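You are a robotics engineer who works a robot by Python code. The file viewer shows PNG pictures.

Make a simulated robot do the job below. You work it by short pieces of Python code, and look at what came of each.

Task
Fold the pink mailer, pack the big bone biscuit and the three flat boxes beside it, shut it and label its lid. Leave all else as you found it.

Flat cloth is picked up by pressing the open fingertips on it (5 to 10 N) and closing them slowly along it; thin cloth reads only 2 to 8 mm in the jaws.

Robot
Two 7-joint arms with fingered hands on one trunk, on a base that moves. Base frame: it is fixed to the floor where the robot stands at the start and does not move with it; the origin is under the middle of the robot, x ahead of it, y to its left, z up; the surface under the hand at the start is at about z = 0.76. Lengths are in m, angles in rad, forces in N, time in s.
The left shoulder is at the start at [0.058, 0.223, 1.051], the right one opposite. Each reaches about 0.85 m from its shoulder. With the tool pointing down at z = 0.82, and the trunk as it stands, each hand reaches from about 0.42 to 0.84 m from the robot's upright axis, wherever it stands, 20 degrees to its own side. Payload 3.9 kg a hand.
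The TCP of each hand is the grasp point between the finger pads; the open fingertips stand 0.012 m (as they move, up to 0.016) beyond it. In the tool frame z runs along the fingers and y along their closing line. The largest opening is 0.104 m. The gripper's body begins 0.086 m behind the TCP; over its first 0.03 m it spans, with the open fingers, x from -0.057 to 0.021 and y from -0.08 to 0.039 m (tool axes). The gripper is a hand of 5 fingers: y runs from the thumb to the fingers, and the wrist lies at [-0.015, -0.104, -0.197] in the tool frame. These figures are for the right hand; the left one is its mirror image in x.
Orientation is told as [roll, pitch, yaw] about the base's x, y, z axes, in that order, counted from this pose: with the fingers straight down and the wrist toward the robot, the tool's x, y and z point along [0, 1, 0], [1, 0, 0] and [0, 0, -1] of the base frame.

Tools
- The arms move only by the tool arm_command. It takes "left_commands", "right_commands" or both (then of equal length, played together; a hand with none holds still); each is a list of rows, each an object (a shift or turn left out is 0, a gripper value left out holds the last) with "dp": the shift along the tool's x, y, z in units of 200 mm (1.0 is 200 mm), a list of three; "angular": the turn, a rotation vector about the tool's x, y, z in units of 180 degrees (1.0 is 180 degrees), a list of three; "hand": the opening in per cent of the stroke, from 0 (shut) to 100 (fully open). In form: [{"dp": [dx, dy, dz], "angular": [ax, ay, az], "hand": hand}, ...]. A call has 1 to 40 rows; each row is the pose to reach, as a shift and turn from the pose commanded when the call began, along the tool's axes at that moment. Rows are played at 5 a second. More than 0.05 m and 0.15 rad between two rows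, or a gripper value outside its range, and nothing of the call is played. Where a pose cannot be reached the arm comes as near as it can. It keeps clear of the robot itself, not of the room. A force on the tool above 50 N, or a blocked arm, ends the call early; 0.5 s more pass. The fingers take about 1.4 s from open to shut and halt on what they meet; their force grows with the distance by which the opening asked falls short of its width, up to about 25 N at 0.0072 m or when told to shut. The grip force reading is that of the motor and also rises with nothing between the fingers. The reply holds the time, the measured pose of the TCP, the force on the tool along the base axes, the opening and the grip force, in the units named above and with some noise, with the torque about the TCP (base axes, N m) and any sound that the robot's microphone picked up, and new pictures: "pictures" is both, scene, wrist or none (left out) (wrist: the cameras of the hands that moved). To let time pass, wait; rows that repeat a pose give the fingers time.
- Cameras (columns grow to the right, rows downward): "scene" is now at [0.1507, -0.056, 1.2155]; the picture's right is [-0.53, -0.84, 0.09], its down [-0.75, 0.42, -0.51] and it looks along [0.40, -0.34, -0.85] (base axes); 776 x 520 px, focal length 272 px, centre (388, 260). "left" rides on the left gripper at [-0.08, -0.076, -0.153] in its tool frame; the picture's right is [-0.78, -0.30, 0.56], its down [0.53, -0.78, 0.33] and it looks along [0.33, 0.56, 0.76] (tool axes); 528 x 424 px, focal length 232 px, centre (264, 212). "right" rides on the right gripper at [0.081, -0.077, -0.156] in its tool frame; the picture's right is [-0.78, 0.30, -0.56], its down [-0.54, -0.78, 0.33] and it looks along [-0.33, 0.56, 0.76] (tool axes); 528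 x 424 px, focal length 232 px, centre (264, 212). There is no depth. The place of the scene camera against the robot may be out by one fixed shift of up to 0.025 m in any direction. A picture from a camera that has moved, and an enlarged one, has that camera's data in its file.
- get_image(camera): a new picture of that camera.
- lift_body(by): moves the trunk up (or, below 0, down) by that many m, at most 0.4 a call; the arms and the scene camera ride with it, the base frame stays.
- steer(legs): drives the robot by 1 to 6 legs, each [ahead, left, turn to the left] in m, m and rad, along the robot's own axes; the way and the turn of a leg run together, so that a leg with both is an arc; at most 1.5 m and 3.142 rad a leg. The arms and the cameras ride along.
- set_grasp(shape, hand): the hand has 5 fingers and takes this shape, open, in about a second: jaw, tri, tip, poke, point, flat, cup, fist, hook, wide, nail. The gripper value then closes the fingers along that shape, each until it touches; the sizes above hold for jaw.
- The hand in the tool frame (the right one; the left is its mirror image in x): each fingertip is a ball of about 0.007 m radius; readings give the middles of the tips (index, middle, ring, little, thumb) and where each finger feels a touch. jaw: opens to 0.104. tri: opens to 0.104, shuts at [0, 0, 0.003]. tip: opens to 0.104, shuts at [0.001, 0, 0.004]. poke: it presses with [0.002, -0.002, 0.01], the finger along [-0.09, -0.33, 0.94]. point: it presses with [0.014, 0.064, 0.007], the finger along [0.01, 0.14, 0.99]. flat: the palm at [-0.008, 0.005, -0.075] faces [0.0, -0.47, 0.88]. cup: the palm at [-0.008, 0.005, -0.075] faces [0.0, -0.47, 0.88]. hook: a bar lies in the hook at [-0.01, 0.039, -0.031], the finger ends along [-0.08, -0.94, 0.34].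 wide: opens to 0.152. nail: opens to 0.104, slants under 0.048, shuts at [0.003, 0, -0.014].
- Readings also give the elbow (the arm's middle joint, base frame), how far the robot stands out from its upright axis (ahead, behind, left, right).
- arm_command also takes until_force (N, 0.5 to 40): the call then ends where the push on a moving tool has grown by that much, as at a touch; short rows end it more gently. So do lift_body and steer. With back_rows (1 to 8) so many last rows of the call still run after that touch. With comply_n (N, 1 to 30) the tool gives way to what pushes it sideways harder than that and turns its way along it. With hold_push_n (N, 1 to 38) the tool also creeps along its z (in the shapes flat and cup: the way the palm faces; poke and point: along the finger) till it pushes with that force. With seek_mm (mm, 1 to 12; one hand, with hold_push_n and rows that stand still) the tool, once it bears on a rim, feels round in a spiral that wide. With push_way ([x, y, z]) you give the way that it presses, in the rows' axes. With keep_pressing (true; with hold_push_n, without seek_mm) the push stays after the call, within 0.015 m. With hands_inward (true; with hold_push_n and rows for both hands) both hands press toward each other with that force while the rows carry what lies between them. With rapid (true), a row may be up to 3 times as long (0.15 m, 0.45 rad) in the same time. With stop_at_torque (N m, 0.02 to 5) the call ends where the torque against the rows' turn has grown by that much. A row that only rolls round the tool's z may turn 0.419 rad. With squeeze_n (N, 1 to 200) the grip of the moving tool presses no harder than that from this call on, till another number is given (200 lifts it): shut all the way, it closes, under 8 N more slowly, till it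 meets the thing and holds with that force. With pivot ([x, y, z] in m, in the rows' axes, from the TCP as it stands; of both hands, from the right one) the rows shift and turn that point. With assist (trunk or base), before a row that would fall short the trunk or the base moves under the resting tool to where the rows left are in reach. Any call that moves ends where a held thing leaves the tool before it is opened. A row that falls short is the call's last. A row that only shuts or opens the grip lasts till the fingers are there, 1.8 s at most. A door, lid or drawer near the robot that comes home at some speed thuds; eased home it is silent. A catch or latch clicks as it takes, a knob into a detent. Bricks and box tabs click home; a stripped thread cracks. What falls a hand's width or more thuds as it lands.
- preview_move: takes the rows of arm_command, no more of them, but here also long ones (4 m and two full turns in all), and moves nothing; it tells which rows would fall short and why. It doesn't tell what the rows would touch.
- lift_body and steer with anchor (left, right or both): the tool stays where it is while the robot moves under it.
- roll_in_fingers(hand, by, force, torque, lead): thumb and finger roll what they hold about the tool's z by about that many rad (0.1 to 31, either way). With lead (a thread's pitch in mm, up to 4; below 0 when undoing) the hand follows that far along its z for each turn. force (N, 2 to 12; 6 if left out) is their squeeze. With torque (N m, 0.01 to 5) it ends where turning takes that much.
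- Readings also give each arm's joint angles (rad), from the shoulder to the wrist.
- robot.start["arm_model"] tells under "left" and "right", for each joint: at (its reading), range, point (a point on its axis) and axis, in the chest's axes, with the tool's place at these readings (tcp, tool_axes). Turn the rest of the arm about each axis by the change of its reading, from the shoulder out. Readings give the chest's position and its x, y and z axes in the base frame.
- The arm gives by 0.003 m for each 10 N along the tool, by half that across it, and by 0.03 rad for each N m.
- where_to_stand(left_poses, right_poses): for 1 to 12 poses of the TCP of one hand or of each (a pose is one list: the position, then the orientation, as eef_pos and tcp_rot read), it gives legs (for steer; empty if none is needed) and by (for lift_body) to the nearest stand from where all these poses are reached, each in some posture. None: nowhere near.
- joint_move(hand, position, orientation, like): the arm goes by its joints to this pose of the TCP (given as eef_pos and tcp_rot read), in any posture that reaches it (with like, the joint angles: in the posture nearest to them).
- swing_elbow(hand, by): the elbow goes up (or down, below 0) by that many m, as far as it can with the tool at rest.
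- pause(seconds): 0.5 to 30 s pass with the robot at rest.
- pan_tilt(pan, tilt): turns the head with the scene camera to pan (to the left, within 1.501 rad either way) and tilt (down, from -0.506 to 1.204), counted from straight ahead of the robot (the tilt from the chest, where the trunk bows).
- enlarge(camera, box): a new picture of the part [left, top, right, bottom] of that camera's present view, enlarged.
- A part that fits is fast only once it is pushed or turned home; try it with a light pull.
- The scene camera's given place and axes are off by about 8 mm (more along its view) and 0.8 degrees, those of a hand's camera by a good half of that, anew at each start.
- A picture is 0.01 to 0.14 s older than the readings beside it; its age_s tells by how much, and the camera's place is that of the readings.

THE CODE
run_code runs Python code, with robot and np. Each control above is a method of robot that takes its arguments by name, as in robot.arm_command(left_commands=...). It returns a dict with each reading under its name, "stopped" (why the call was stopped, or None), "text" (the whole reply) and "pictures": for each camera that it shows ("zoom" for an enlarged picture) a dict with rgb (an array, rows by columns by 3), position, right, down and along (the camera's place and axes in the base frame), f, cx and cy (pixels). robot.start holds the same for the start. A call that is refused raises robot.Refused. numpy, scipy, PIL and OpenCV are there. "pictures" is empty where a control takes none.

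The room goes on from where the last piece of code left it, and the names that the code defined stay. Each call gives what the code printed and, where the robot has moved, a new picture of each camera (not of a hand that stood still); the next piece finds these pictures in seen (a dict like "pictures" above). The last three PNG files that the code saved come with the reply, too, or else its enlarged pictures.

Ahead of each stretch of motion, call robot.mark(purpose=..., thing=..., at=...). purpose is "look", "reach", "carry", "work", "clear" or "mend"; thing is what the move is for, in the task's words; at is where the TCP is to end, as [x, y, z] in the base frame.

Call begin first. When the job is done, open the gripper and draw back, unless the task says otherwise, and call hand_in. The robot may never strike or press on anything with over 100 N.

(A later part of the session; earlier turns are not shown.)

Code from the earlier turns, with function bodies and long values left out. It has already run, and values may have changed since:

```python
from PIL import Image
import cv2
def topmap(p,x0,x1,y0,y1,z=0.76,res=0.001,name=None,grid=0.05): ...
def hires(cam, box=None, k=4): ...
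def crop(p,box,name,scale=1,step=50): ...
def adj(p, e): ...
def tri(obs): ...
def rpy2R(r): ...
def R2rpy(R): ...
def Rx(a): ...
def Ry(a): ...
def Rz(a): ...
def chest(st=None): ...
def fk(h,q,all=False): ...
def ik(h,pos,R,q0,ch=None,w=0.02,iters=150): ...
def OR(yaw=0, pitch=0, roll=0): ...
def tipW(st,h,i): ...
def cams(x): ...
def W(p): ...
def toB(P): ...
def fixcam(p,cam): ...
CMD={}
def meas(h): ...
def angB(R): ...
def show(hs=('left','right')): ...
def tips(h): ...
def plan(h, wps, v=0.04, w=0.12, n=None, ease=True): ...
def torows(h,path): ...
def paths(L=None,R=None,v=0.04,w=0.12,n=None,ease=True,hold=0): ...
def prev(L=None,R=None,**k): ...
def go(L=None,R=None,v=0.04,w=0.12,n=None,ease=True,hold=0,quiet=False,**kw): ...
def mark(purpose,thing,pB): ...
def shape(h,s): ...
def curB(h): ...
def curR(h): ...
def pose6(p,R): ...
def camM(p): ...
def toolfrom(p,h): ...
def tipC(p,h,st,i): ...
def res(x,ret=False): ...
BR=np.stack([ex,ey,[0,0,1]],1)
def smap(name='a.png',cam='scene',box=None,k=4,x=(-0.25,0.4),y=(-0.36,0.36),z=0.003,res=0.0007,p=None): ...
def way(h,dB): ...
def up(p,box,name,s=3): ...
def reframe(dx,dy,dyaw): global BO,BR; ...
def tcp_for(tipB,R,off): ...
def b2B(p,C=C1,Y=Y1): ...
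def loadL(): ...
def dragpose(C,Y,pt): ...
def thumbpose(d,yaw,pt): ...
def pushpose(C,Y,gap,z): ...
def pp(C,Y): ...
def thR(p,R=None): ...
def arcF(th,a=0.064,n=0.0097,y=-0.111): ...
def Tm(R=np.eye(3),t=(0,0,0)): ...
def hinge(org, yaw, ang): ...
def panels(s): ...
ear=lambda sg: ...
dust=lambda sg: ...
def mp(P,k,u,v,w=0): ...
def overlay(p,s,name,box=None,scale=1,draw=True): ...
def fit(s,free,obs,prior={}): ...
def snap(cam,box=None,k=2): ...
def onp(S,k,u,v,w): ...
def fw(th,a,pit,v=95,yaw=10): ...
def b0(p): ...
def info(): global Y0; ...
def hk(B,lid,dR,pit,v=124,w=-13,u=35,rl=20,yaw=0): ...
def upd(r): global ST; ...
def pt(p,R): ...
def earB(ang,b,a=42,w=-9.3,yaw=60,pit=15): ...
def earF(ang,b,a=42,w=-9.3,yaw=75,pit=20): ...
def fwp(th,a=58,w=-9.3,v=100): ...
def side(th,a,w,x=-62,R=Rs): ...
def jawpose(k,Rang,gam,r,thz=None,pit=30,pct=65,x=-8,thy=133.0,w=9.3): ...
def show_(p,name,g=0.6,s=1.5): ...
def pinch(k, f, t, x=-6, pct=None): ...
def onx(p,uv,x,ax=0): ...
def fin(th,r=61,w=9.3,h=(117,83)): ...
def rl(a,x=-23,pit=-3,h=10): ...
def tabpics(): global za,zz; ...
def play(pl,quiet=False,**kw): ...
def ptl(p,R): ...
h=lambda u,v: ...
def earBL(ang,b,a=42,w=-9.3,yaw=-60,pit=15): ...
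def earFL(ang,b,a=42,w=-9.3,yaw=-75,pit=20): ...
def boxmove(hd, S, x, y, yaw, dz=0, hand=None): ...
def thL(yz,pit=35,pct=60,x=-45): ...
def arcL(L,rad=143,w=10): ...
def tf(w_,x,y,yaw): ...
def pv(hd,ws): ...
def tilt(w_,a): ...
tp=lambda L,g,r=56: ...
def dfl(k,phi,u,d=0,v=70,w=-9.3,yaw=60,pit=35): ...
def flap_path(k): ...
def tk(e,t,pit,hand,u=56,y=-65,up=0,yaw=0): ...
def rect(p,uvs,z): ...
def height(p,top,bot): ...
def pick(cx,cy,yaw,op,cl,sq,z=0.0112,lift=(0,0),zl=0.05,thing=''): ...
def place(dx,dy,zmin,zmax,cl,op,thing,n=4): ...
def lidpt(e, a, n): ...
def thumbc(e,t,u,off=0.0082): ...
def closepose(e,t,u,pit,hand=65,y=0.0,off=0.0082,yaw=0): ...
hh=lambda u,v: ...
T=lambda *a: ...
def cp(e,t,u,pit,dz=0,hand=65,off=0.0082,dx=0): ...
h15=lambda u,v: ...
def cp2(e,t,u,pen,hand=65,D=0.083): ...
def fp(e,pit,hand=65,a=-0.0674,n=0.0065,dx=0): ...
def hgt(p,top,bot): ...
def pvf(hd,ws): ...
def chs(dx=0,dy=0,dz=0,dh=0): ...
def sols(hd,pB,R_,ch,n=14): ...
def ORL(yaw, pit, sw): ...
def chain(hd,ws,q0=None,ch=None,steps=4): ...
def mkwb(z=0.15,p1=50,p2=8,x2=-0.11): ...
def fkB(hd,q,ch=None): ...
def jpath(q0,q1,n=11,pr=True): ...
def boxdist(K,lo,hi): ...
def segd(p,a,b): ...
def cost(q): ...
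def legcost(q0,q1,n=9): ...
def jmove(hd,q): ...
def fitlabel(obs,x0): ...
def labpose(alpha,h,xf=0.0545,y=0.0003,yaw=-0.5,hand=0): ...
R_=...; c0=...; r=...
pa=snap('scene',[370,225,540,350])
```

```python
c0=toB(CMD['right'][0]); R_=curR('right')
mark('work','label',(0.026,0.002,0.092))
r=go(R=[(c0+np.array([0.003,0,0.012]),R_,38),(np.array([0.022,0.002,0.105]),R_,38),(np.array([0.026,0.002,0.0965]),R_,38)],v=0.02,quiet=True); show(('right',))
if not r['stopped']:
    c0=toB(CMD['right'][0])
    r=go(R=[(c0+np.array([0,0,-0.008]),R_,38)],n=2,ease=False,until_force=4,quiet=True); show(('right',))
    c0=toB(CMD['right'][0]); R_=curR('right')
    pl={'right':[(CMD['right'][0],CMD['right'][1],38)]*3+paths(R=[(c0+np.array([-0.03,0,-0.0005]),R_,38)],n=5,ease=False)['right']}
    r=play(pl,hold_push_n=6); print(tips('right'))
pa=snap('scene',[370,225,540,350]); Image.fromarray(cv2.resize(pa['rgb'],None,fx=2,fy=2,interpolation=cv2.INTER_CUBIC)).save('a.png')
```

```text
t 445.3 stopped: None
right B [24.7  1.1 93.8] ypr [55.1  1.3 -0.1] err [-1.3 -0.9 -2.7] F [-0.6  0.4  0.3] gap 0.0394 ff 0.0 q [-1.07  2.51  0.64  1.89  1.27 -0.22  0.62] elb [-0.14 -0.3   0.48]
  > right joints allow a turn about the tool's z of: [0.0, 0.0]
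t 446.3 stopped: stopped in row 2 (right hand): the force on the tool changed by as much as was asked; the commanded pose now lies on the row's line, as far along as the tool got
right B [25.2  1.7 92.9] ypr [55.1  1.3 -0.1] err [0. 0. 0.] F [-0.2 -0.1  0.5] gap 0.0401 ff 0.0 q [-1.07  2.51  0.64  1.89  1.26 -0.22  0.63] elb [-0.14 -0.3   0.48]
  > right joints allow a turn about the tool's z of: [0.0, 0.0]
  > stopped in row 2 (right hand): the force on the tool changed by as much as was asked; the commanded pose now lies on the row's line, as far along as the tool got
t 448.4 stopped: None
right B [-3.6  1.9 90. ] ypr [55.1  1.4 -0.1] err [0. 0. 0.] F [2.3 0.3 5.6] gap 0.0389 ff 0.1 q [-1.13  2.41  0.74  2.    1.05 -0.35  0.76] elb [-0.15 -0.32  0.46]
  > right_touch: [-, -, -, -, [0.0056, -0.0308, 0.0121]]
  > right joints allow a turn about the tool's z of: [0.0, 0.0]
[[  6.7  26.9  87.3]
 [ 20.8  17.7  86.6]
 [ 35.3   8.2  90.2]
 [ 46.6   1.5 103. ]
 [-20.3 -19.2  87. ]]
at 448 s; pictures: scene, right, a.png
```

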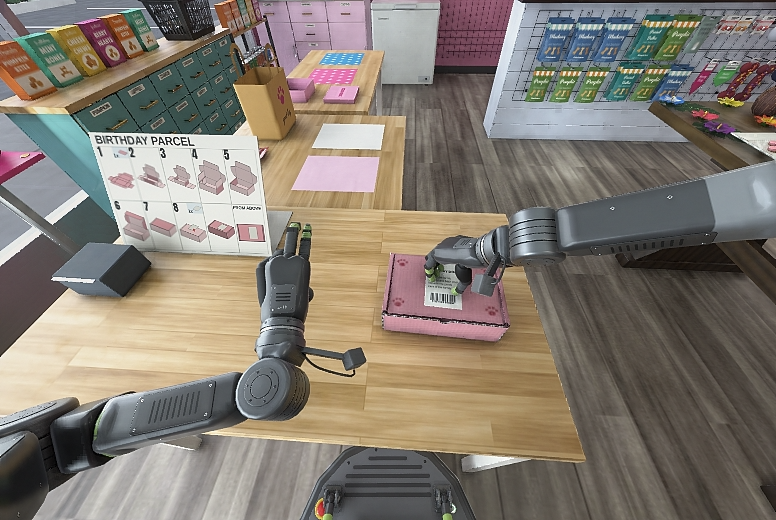

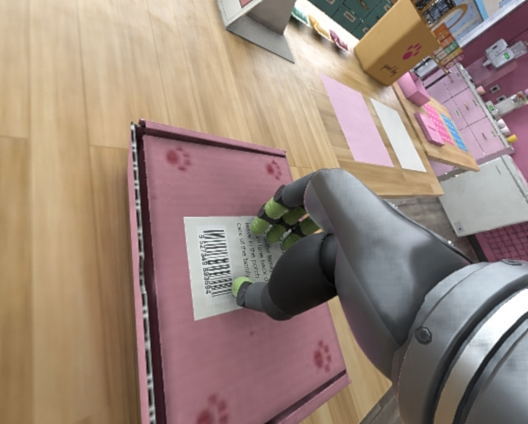

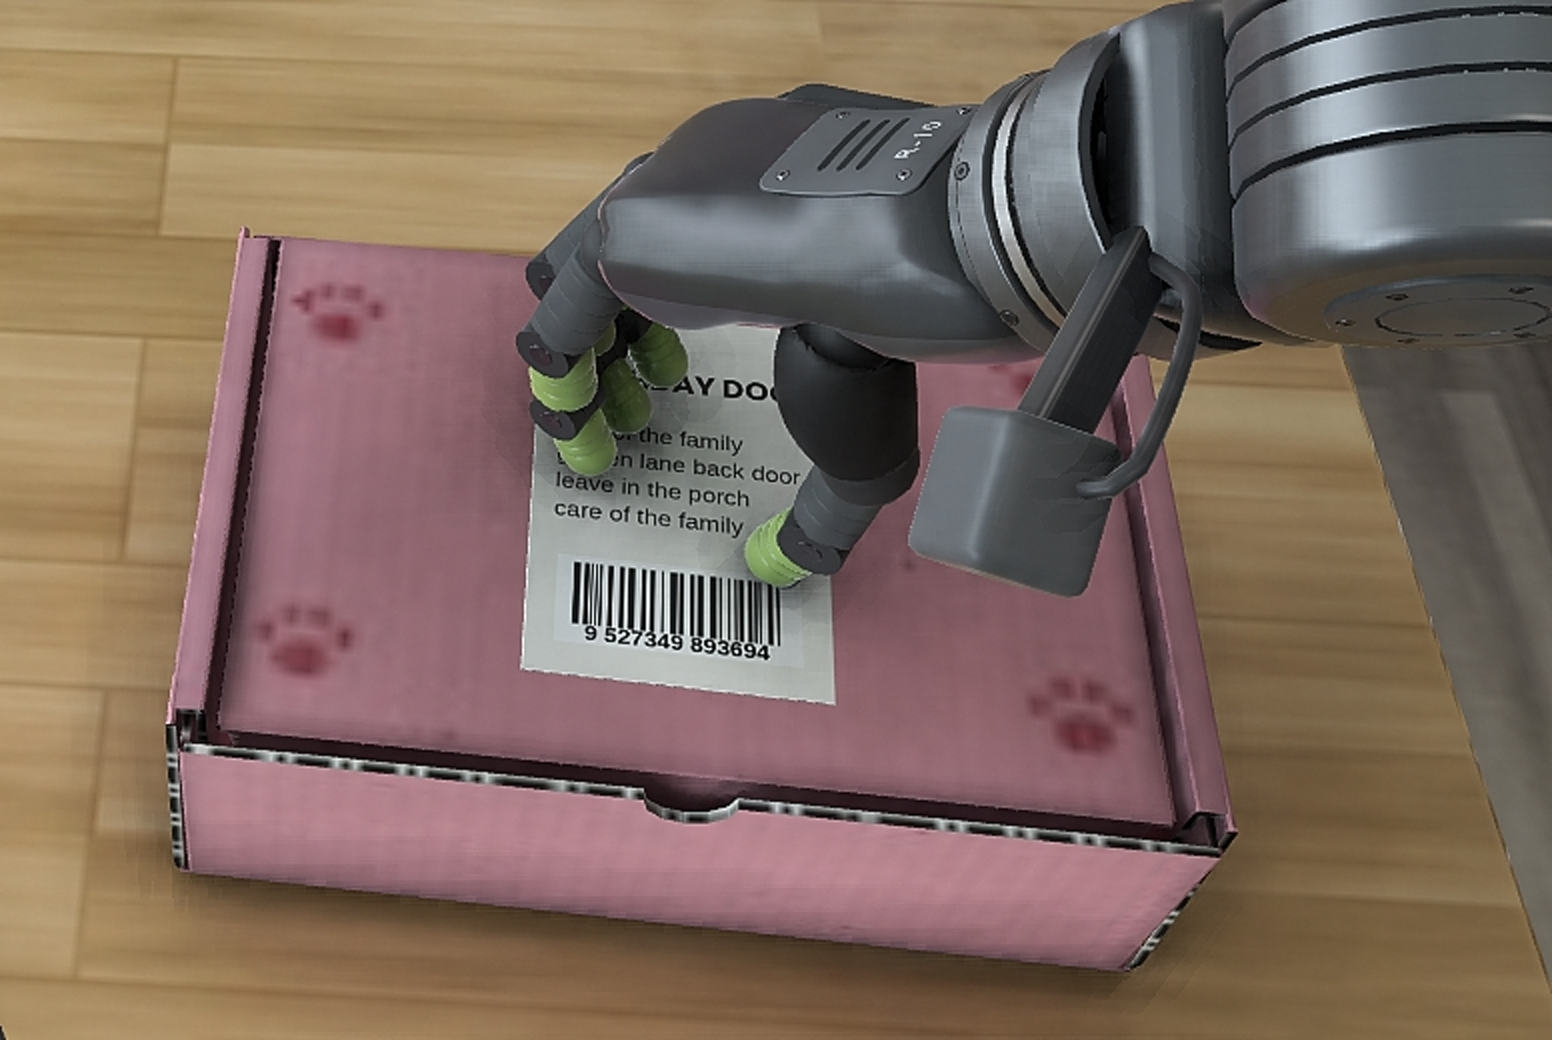

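```python
c0=toB(CMD['right'][0]); R_=curR('right')
wr=[(c0+np.array([0,-0.002,0.022]),R_,38),((-0.015,-0.05,0.15),OR(53,3),65),((-0.05,-0.27,0.17),OR(38,5),100)]
pl=paths(R=wr); t_=robot.preview_move(right_commands=torows('right',pl['right']))['text']; print(t_[:100])
if 'short' not in t_:
    mark('clear','pink mailer',wr[-1][0])
    r=play(pl)
p=snap('scene',None,2); Image.fromarray(p['rgb']).save('a.png')
pa=snap('scene',[370,235,530,350]); Image.fromarray(cv2.resize(pa['rgb'],None,fx=2,fy=2,interpolation=cv2.INTER_CUBIC)).save('b.png')
pc=snap('right',[0,0,290,230]); Image.fromarray(cv2.resize(pc['rgb'],None,fx=2,fy=2,interpolation=cv2.INTER_CUBIC)).save('c.png')
```

```text
every row is in reach
right fingertips at the last pose, as now bent (base frame): [[0.177, -0.762, 
t 451.7 stopped: None
right B [ -51.7 -271.9  167.6] ypr [38.3  4.8 -0.1] err [-1.7 -1.9 -2.4] F [ 0.2  0.1 -0.6] gap 0.0963 ff 0.2 q [-0.37  1.18  0.61  2.09  1.51 -1.17 -0.28] elb [-0.41 -0.45  0.27]
  > right joints allow a turn about the tool's z of: [1.222, -2.967]
at 457 s; pictures: scene, right, a.png, b.png, c.png
```

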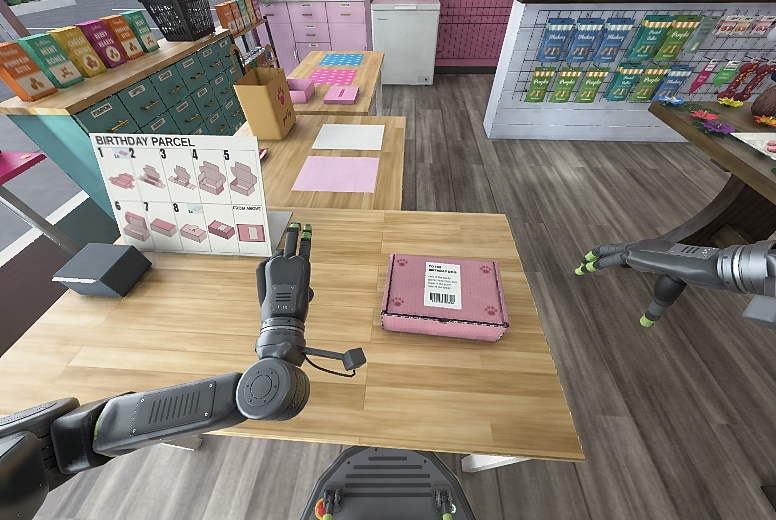

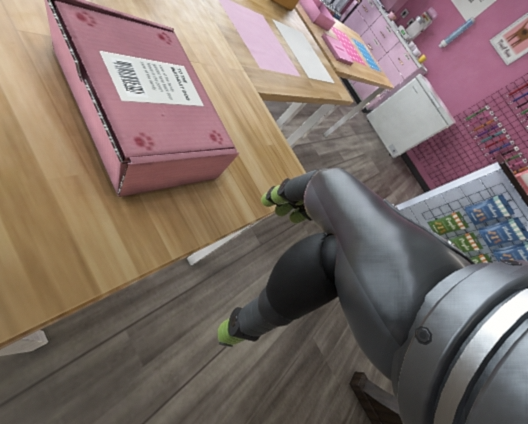

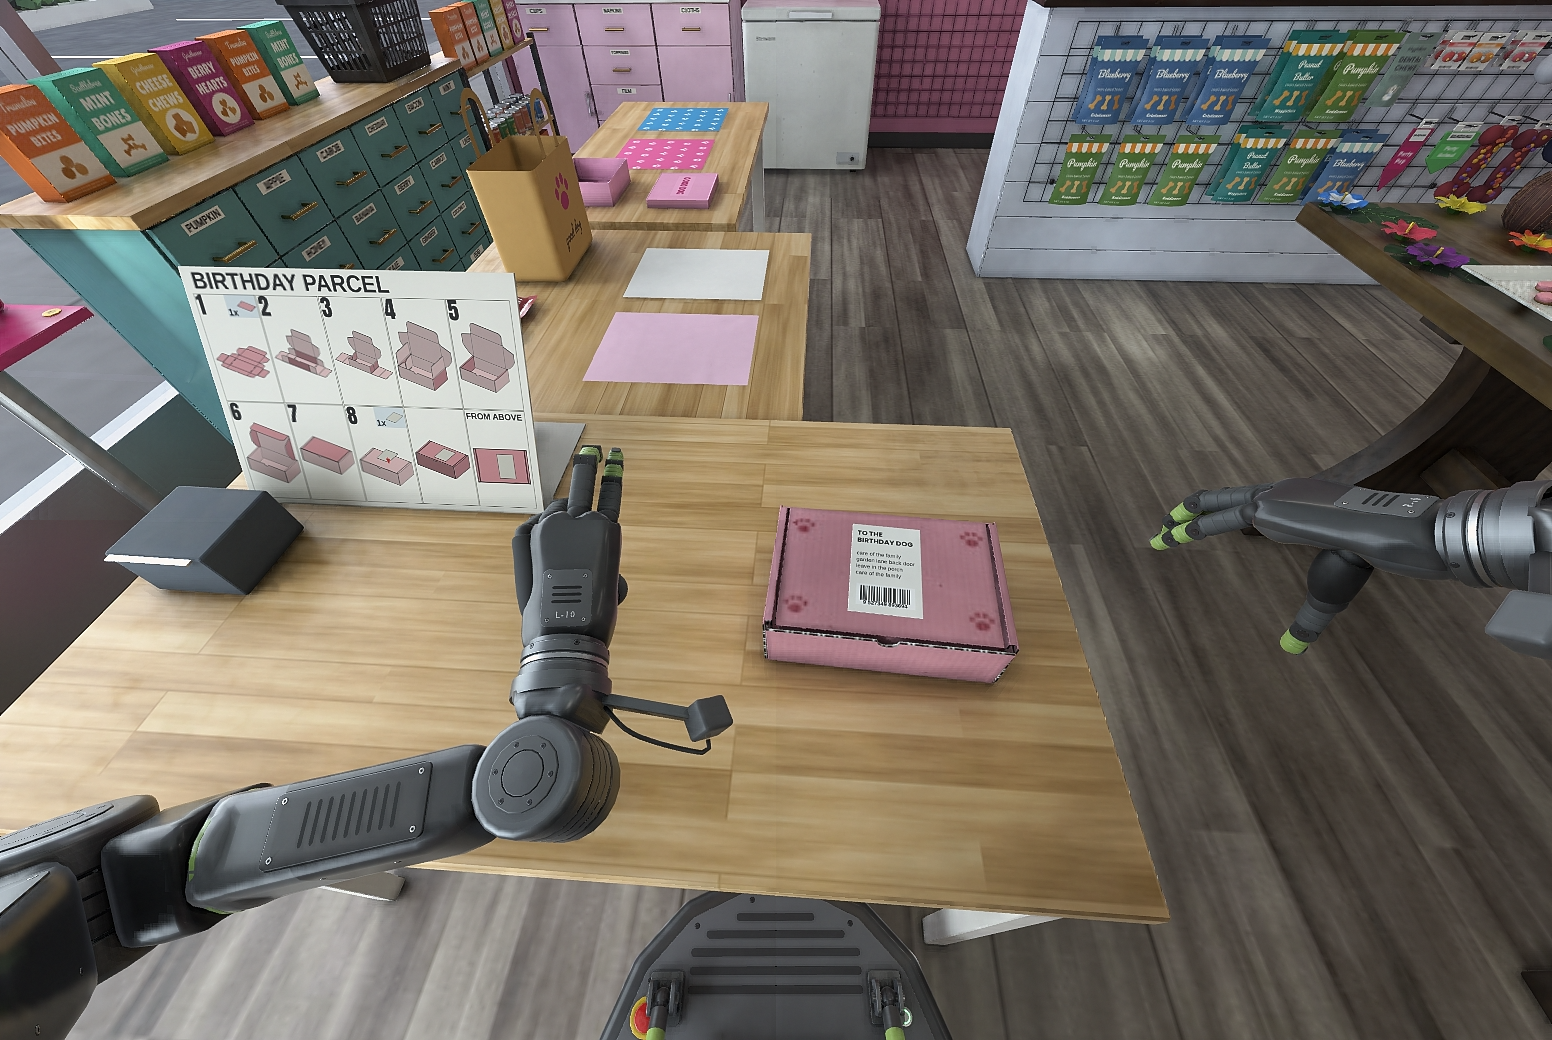

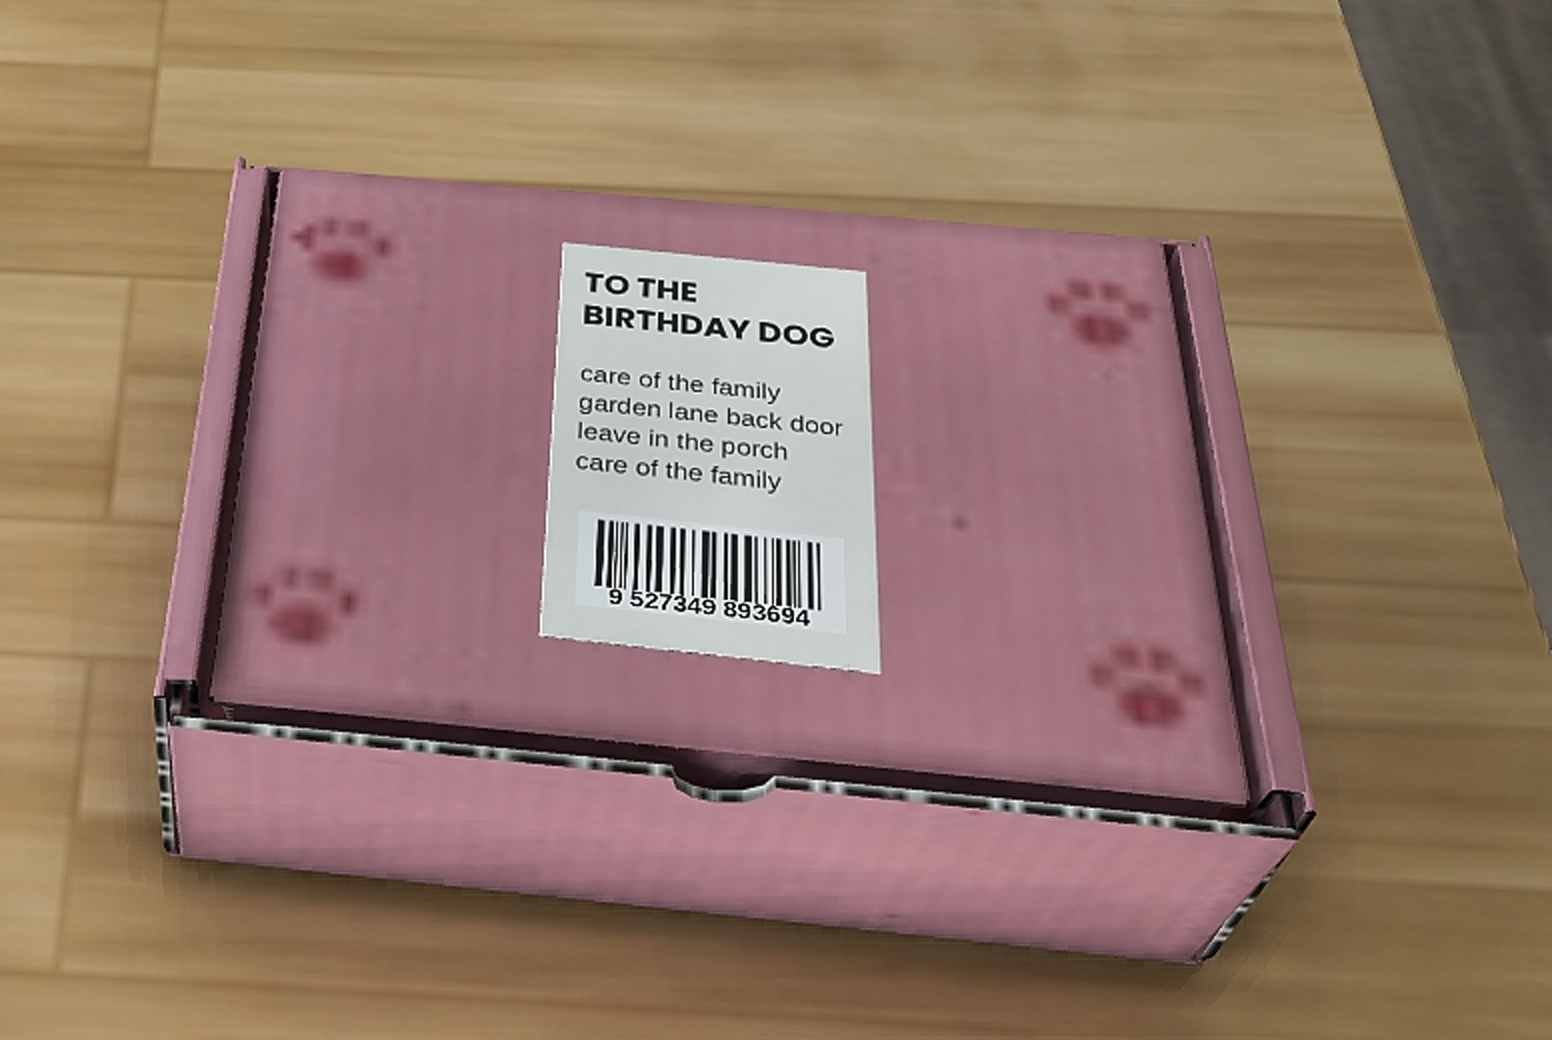

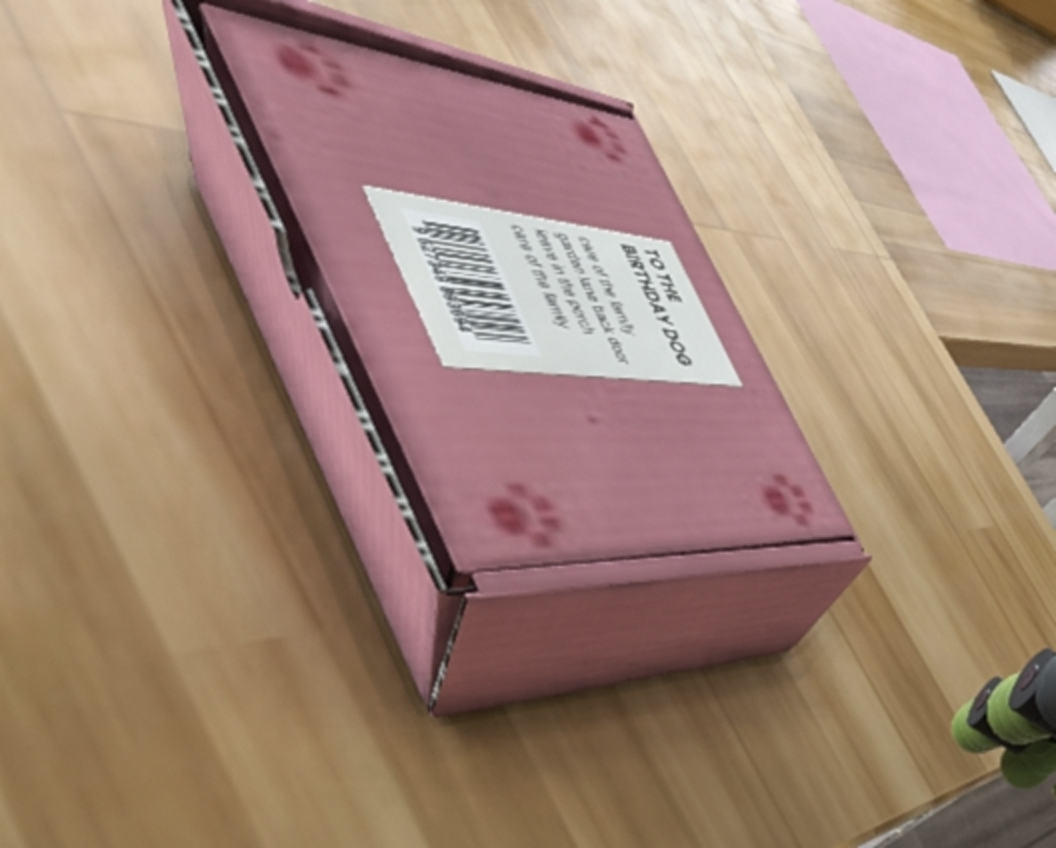

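```python
p1=snap('scene',[370,235,530,350])
r=upd(robot.pause(seconds=2)); show()
p2=snap('scene',[370,235,530,350])
d=np.abs(cv2.GaussianBlur(p1['rgb'],(5,5),0).astype(int)-cv2.GaussianBlur(p2['rgb'],(5,5),0).astype(int)); print('diff',d.mean(),d.max())
rect(p2,[hh(563,242),hh(866,271),hh(881,673),hh(539,635)],80); rect(p2,[hh(282,170),hh(1165,243),hh(1249,803),hh(213,700)],79.5)
pk=snap('scene',[165,195,275,260]); Image.fromarray(pk['rgb']).save('a.png')
p0=robot.start['pictures']['scene']; Image.fromarray(cv2.resize(p0['rgb'],None,fx=1.5,fy=1.5)).save('b.png')
Image.fromarray(cv2.resize(p2['rgb'],None,fx=1.5,fy=1.5,interpolation=cv2.INTER_CUBIC)).save('c.png')
```

```text
t 461.4 stopped: None
left B [-50.  269.6 184.6] ypr [-0.2 60.2 15. ] err [ 0.  -0.4 -0.4] F [ 0.2 -0.7  0.2] gap 0.0987 ff 0.1 q [ 0.56  0.74 -1.28  2.34  2.13  1.48 -1.83] elb [-0.37  0.52  0.16]
right B [ -51.5 -271.9  167.8] ypr [38.3  4.8 -0.1] err [-1.5 -1.9 -2.2] F [-0.2 -0.1 -0.3] gap 0.0963 ff 0.0 q [-0.37  1.18  0.61  2.09  1.51 -1.17 -0.28] elb [-0.41 -0.45  0.27]
  > left_mean force: [-0.07, 0.08, -0.02]
  > right_mean force: [0.17, -0.06, 0.05]
diff 0.35419970922548244 9
c [-0.2  2.6] a 76.0 -91.2 b 116.3 178.5
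c [-3.2  0.8] a 224.7 -90.3 b 157.4 179.3
at 463 s; pictures: scene, a.png, b.png, c.png
```

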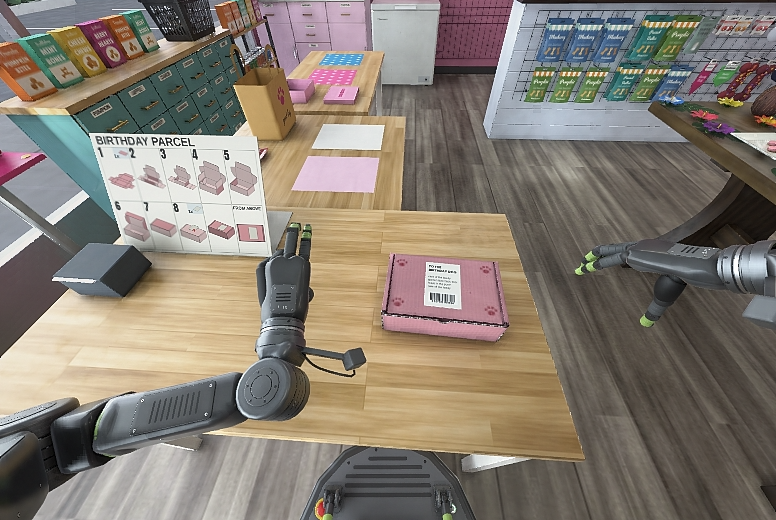

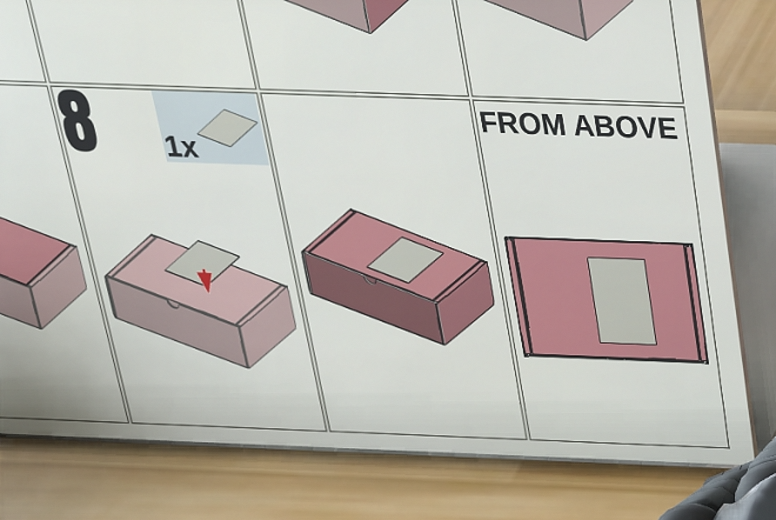

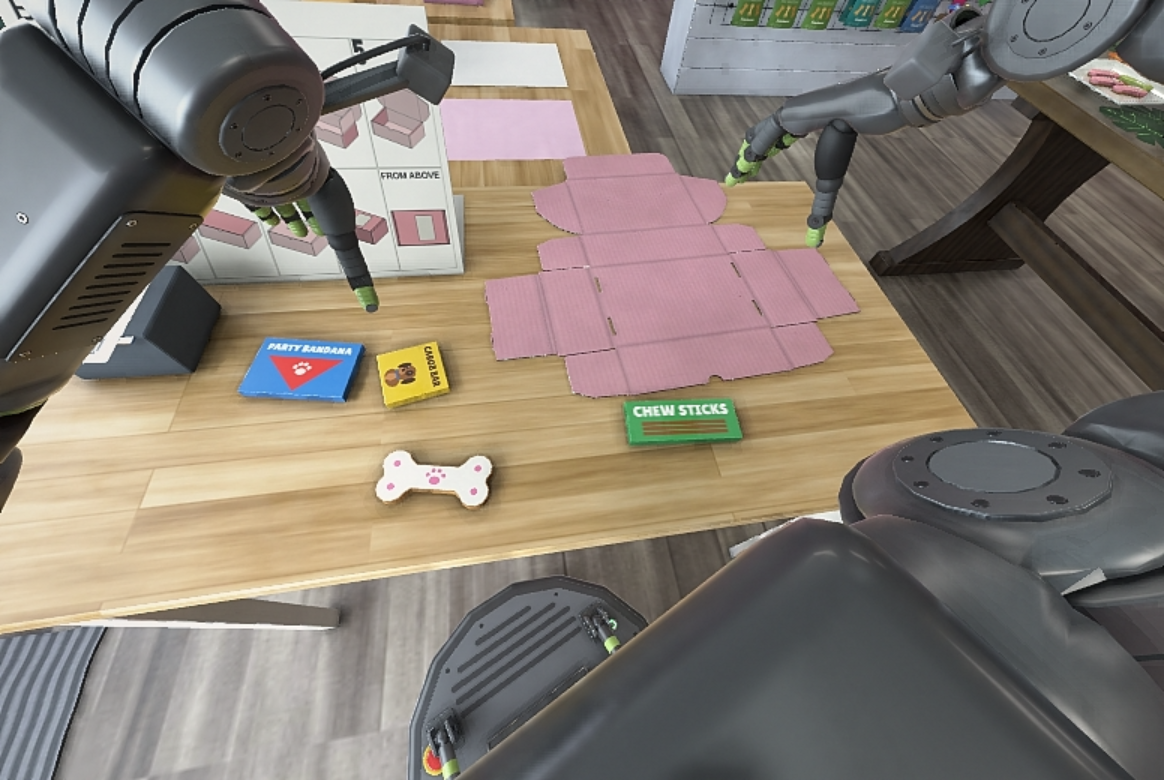

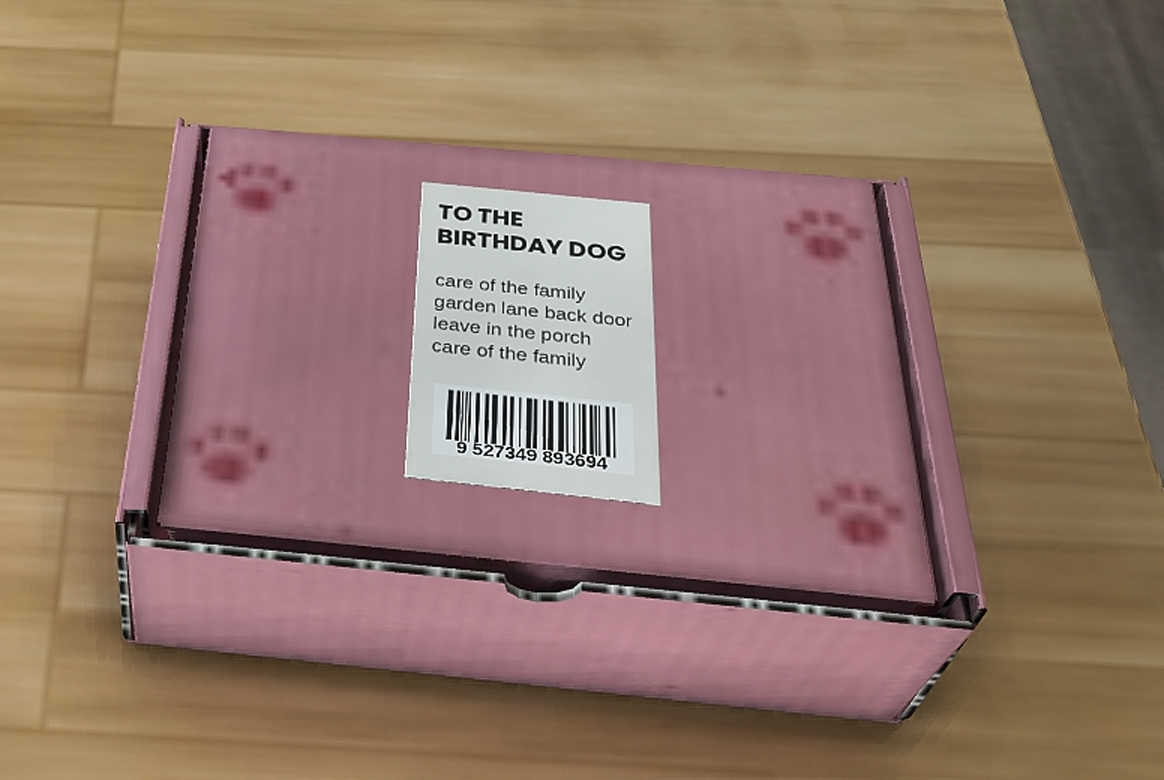

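```python
def shot(): return snap('scene',[425,275,520,339])['rgb'], snap('right',[85,95,245,205])['rgb'], snap('scene')['rgb']
A=shot(); r=upd(robot.pause(seconds=10)); print(r['time']); B_=shot()
for a_,b_,nm in zip(A,B_,('a','b','c')):
    d=np.abs(cv2.GaussianBlur(a_,(5,5),0).astype(int)-cv2.GaussianBlur(b_,(5,5),0).astype(int)).max(2); print(nm,d.mean().round(2),d.max())
    Image.fromarray(np.hstack([b_,np.repeat(np.clip(d*12,0,255).astype(np.uint8)[...,None],3,2)]) if nm!='c' else np.clip(d*12,0,255).astype(np.uint8)).save(nm+'.png')
print(r['text'])
H=cv2.getPerspectiveTransform(np.float32([(505,236),(693,243),(708,363),(524,356)]),np.float32([(-123.6,81),(123.6,81),(123.6,-81),(-123.6,-81)]))
print(cv2.perspectiveTransform(np.float32([[(588,258),(644,259),(657,345),(600,343)]]),H).round(1))
```

```text
477.5
a 0.73 4
b 14.67 24
c 0.75 28
time: 477.5
left_eef_pos: [0.3971, -0.2909, 0.9447]
left_tcp_rot: [0.261, -1.051, -0.472]
left_contact_force: [-0.2, 0.4, -0.3]
left_mean force: [0.08, -0.01, -0.03]
left_moment: [0.03, 0.06, 0.01]
left_finger_gap: 0.0987
left_finger_force: 0.1
left_shape: tri
left_fingertips: [[-0.0093, 0.0584, 0.0029], [0.0089, 0.0592, 0.0048], [0.0247, -0.0078, -0.0559], [0.0355, -0.0078, -0.062], [0.0003, -0.0588, 0.0022]]
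left_joint angles: [0.562, 0.745, -1.276, 2.342, 2.135, 1.478, -1.831]
left_elbow: [0.2268, 0.0762, 0.9247]
right_eef_pos: [0.1514, -0.7735, 0.9278]
right_tcp_rot: [-0.002, -0.083, 0.201]
right_contact_force: [0.2, -0.1, 0.0]
right_mean force: [0.05, 0.04, -0.04]
right_moment: [0.02, 0.0, 0.0]
right_finger_gap: 0.0963
right_finger_force: 0.1
right_shape: jaw
right_fingertips: [[0.0054, 0.0588, 0.0034], [-0.0122, 0.0587, 0.0041], [-0.0281, 0.059, 0.0], [-0.043, 0.0567, -0.0191], [-0.001, -0.0591, 0.0023]]
right_joint angles: [-0.37, 1.175, 0.614, 2.093, 1.511, -1.166, -0.276]
right_elbow: [-0.2485, -0.7708, 1.0316]
trunk travel left (down, up): [-0.26, 0.131]
robot x, y, heading: [-0.0654, -0.2762, -0.348]
stands out: [0.482, 0.389, 0.501, 0.601]
chest position: [-0.0767, -0.2737, 1.1467]
chest axes: [[0.9378, -0.3416, -0.0624], [0.3423, 0.9396, 0.0011], [0.0583, -0.0224, 0.9981]]
head pan, tilt: [0.0, 0.801]
[[[-18.   55.8]
  [ 56.1  57.3]
  [ 58.  -58.8]
  [-18.3 -59. ]]]
at 481 s; pictures: scene, a.png, b.png, c.png
```

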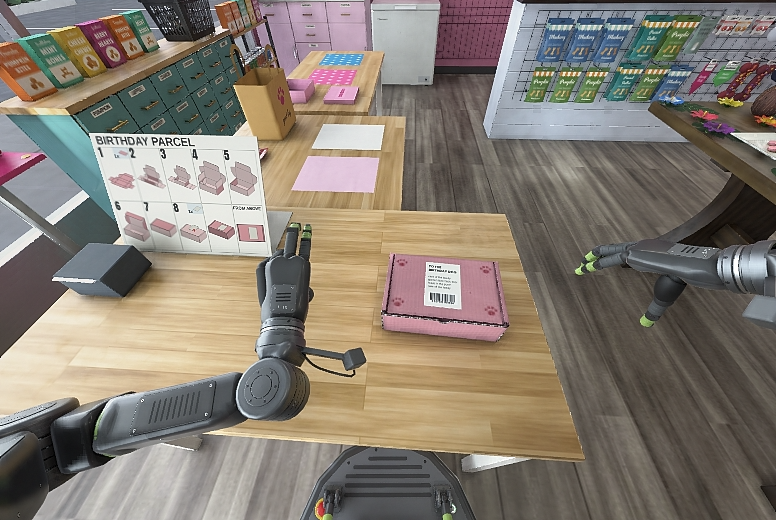

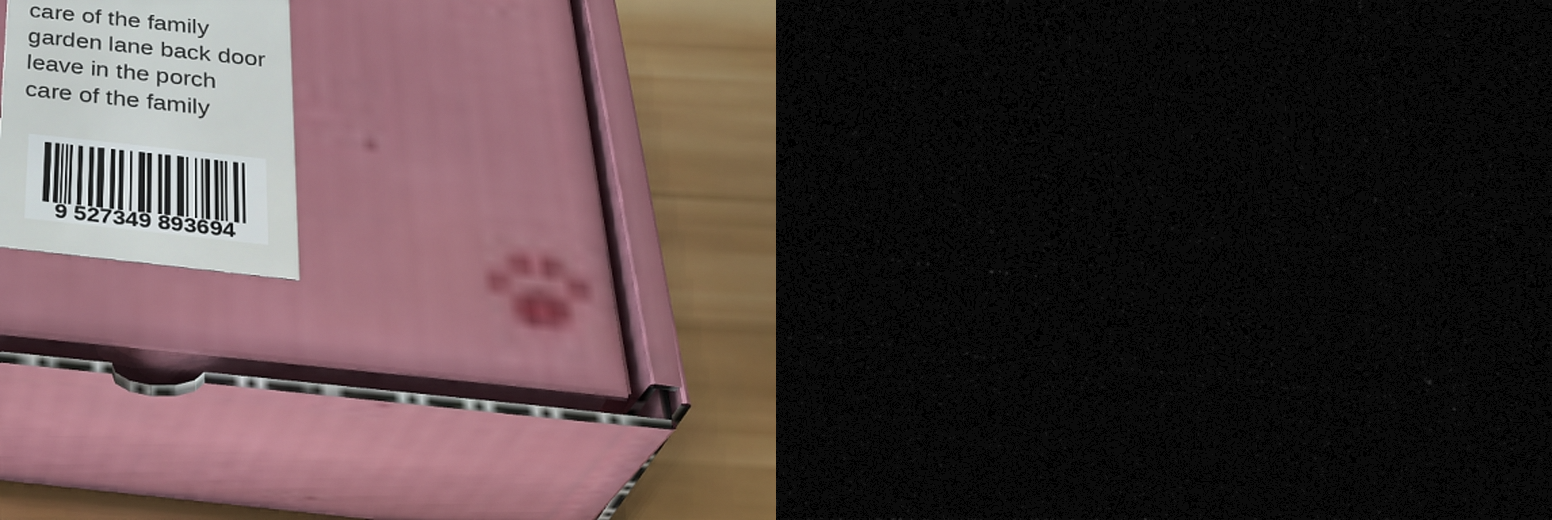

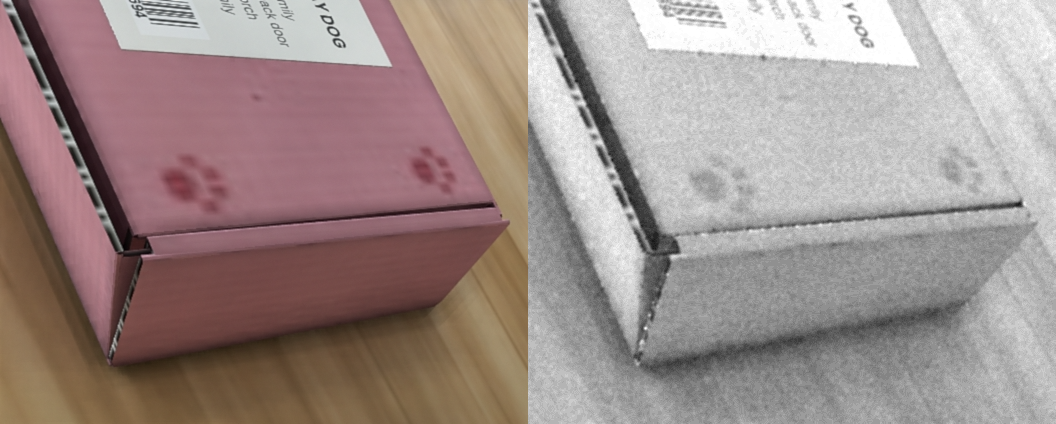

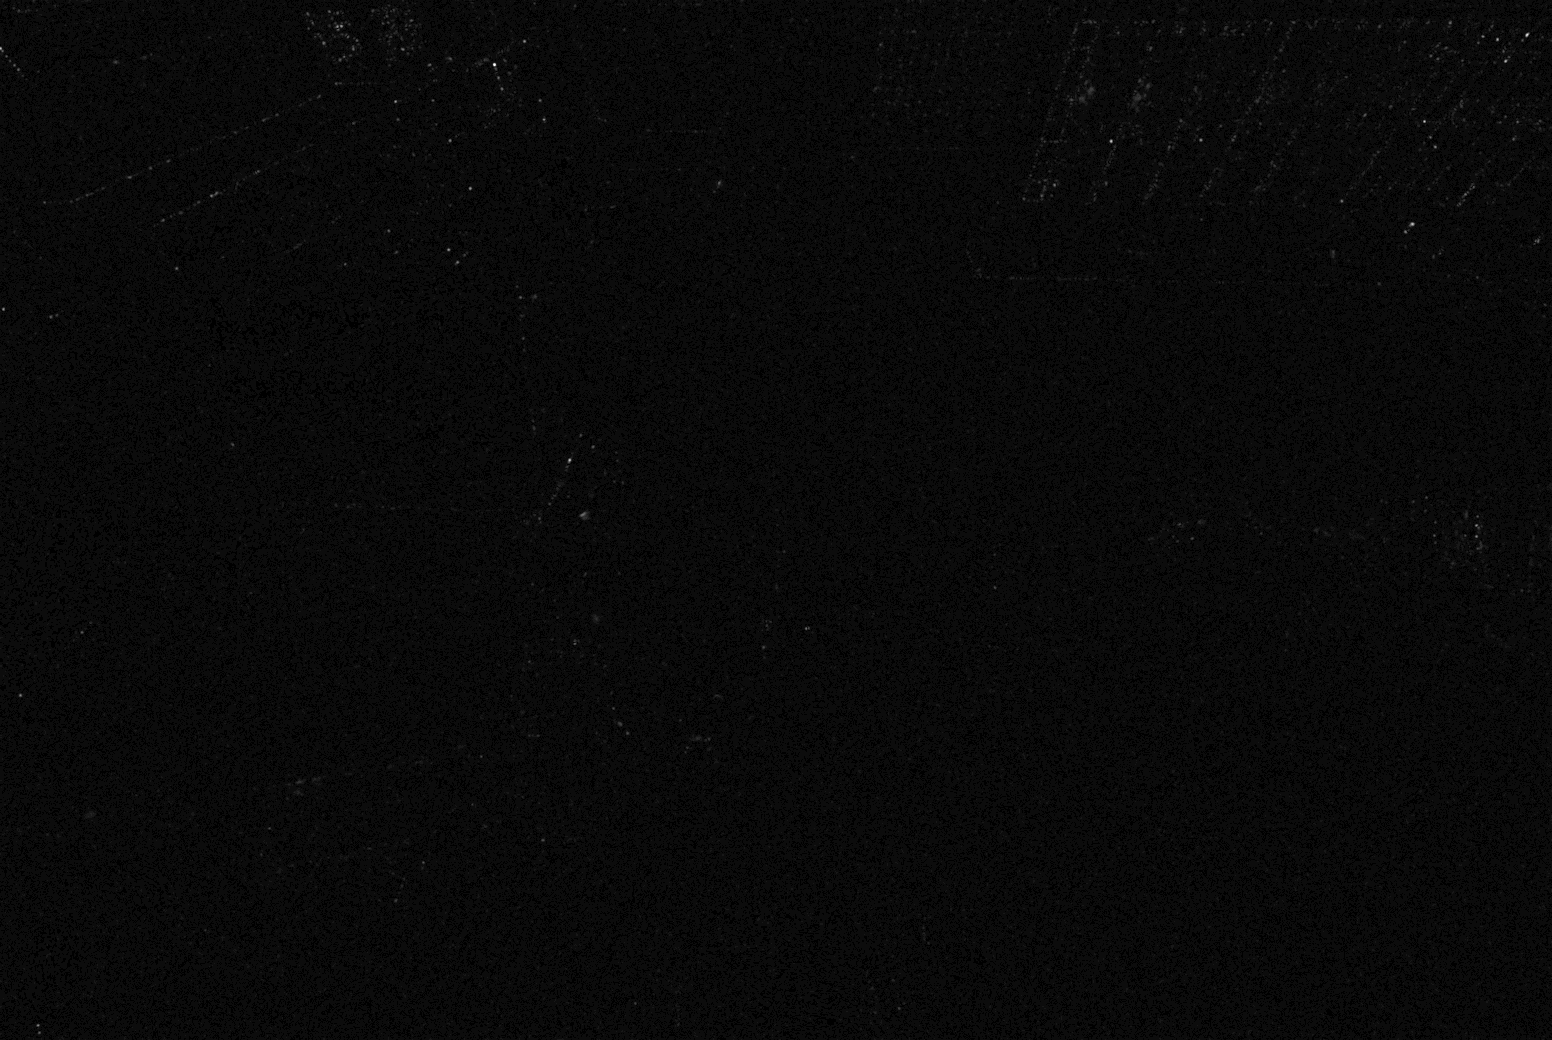

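```python
CMD['right']=meas('right')
def fpose(y,z,yaw=90,pit=-6,hand=30,x=0.0):
    R_=OR(yaw,pit); return (np.array([x,y,z])-R_@np.array([-0.0025,0.0075+0.00052*hand,0.004]),R_,hand)
wr=[((-0.03,-0.15,0.16),OR(60,2),60),fpose(0.03,0.125,85,-4),fpose(0.051,0.098)]
pl=paths(R=wr); ext=[(W(w_[0]),BR@w_[1],w_[2]) for w_ in (fpose(0.051,0.086),fpose(0.015,0.086))]
t_=robot.preview_move(right_commands=torows('right',pl['right']+ext))['text'].split('\n')[0]; print(t_[:300])
if 'short' not in t_:
    mark('mend','label',wr[-1][0])
    r=play(pl); print(tips('right'))
pa=snap('scene',[370,225,540,350]); Image.fromarray(cv2.resize(pa['rgb'],None,fx=2,fy=2,interpolation=cv2.INTER_CUBIC)).save('a.png')
pc=snap('right',[130,150,380,380]); Image.fromarray(cv2.resize(pc['rgb'],None,fx=2,fy=2,interpolation=cv2.INTER_CUBIC)).save('c.png')
```

```text
right hand would fall short: row 12 (row 12: joint 1, 2 at its end (1 is at the shoulder); short by 0.014 m and 0.0 rad; another posture of the arm reaches the last pose; with assist the robot looks for a place from which the rows are in reach)
at 485 s; pictures: scene, a.png, c.png
```

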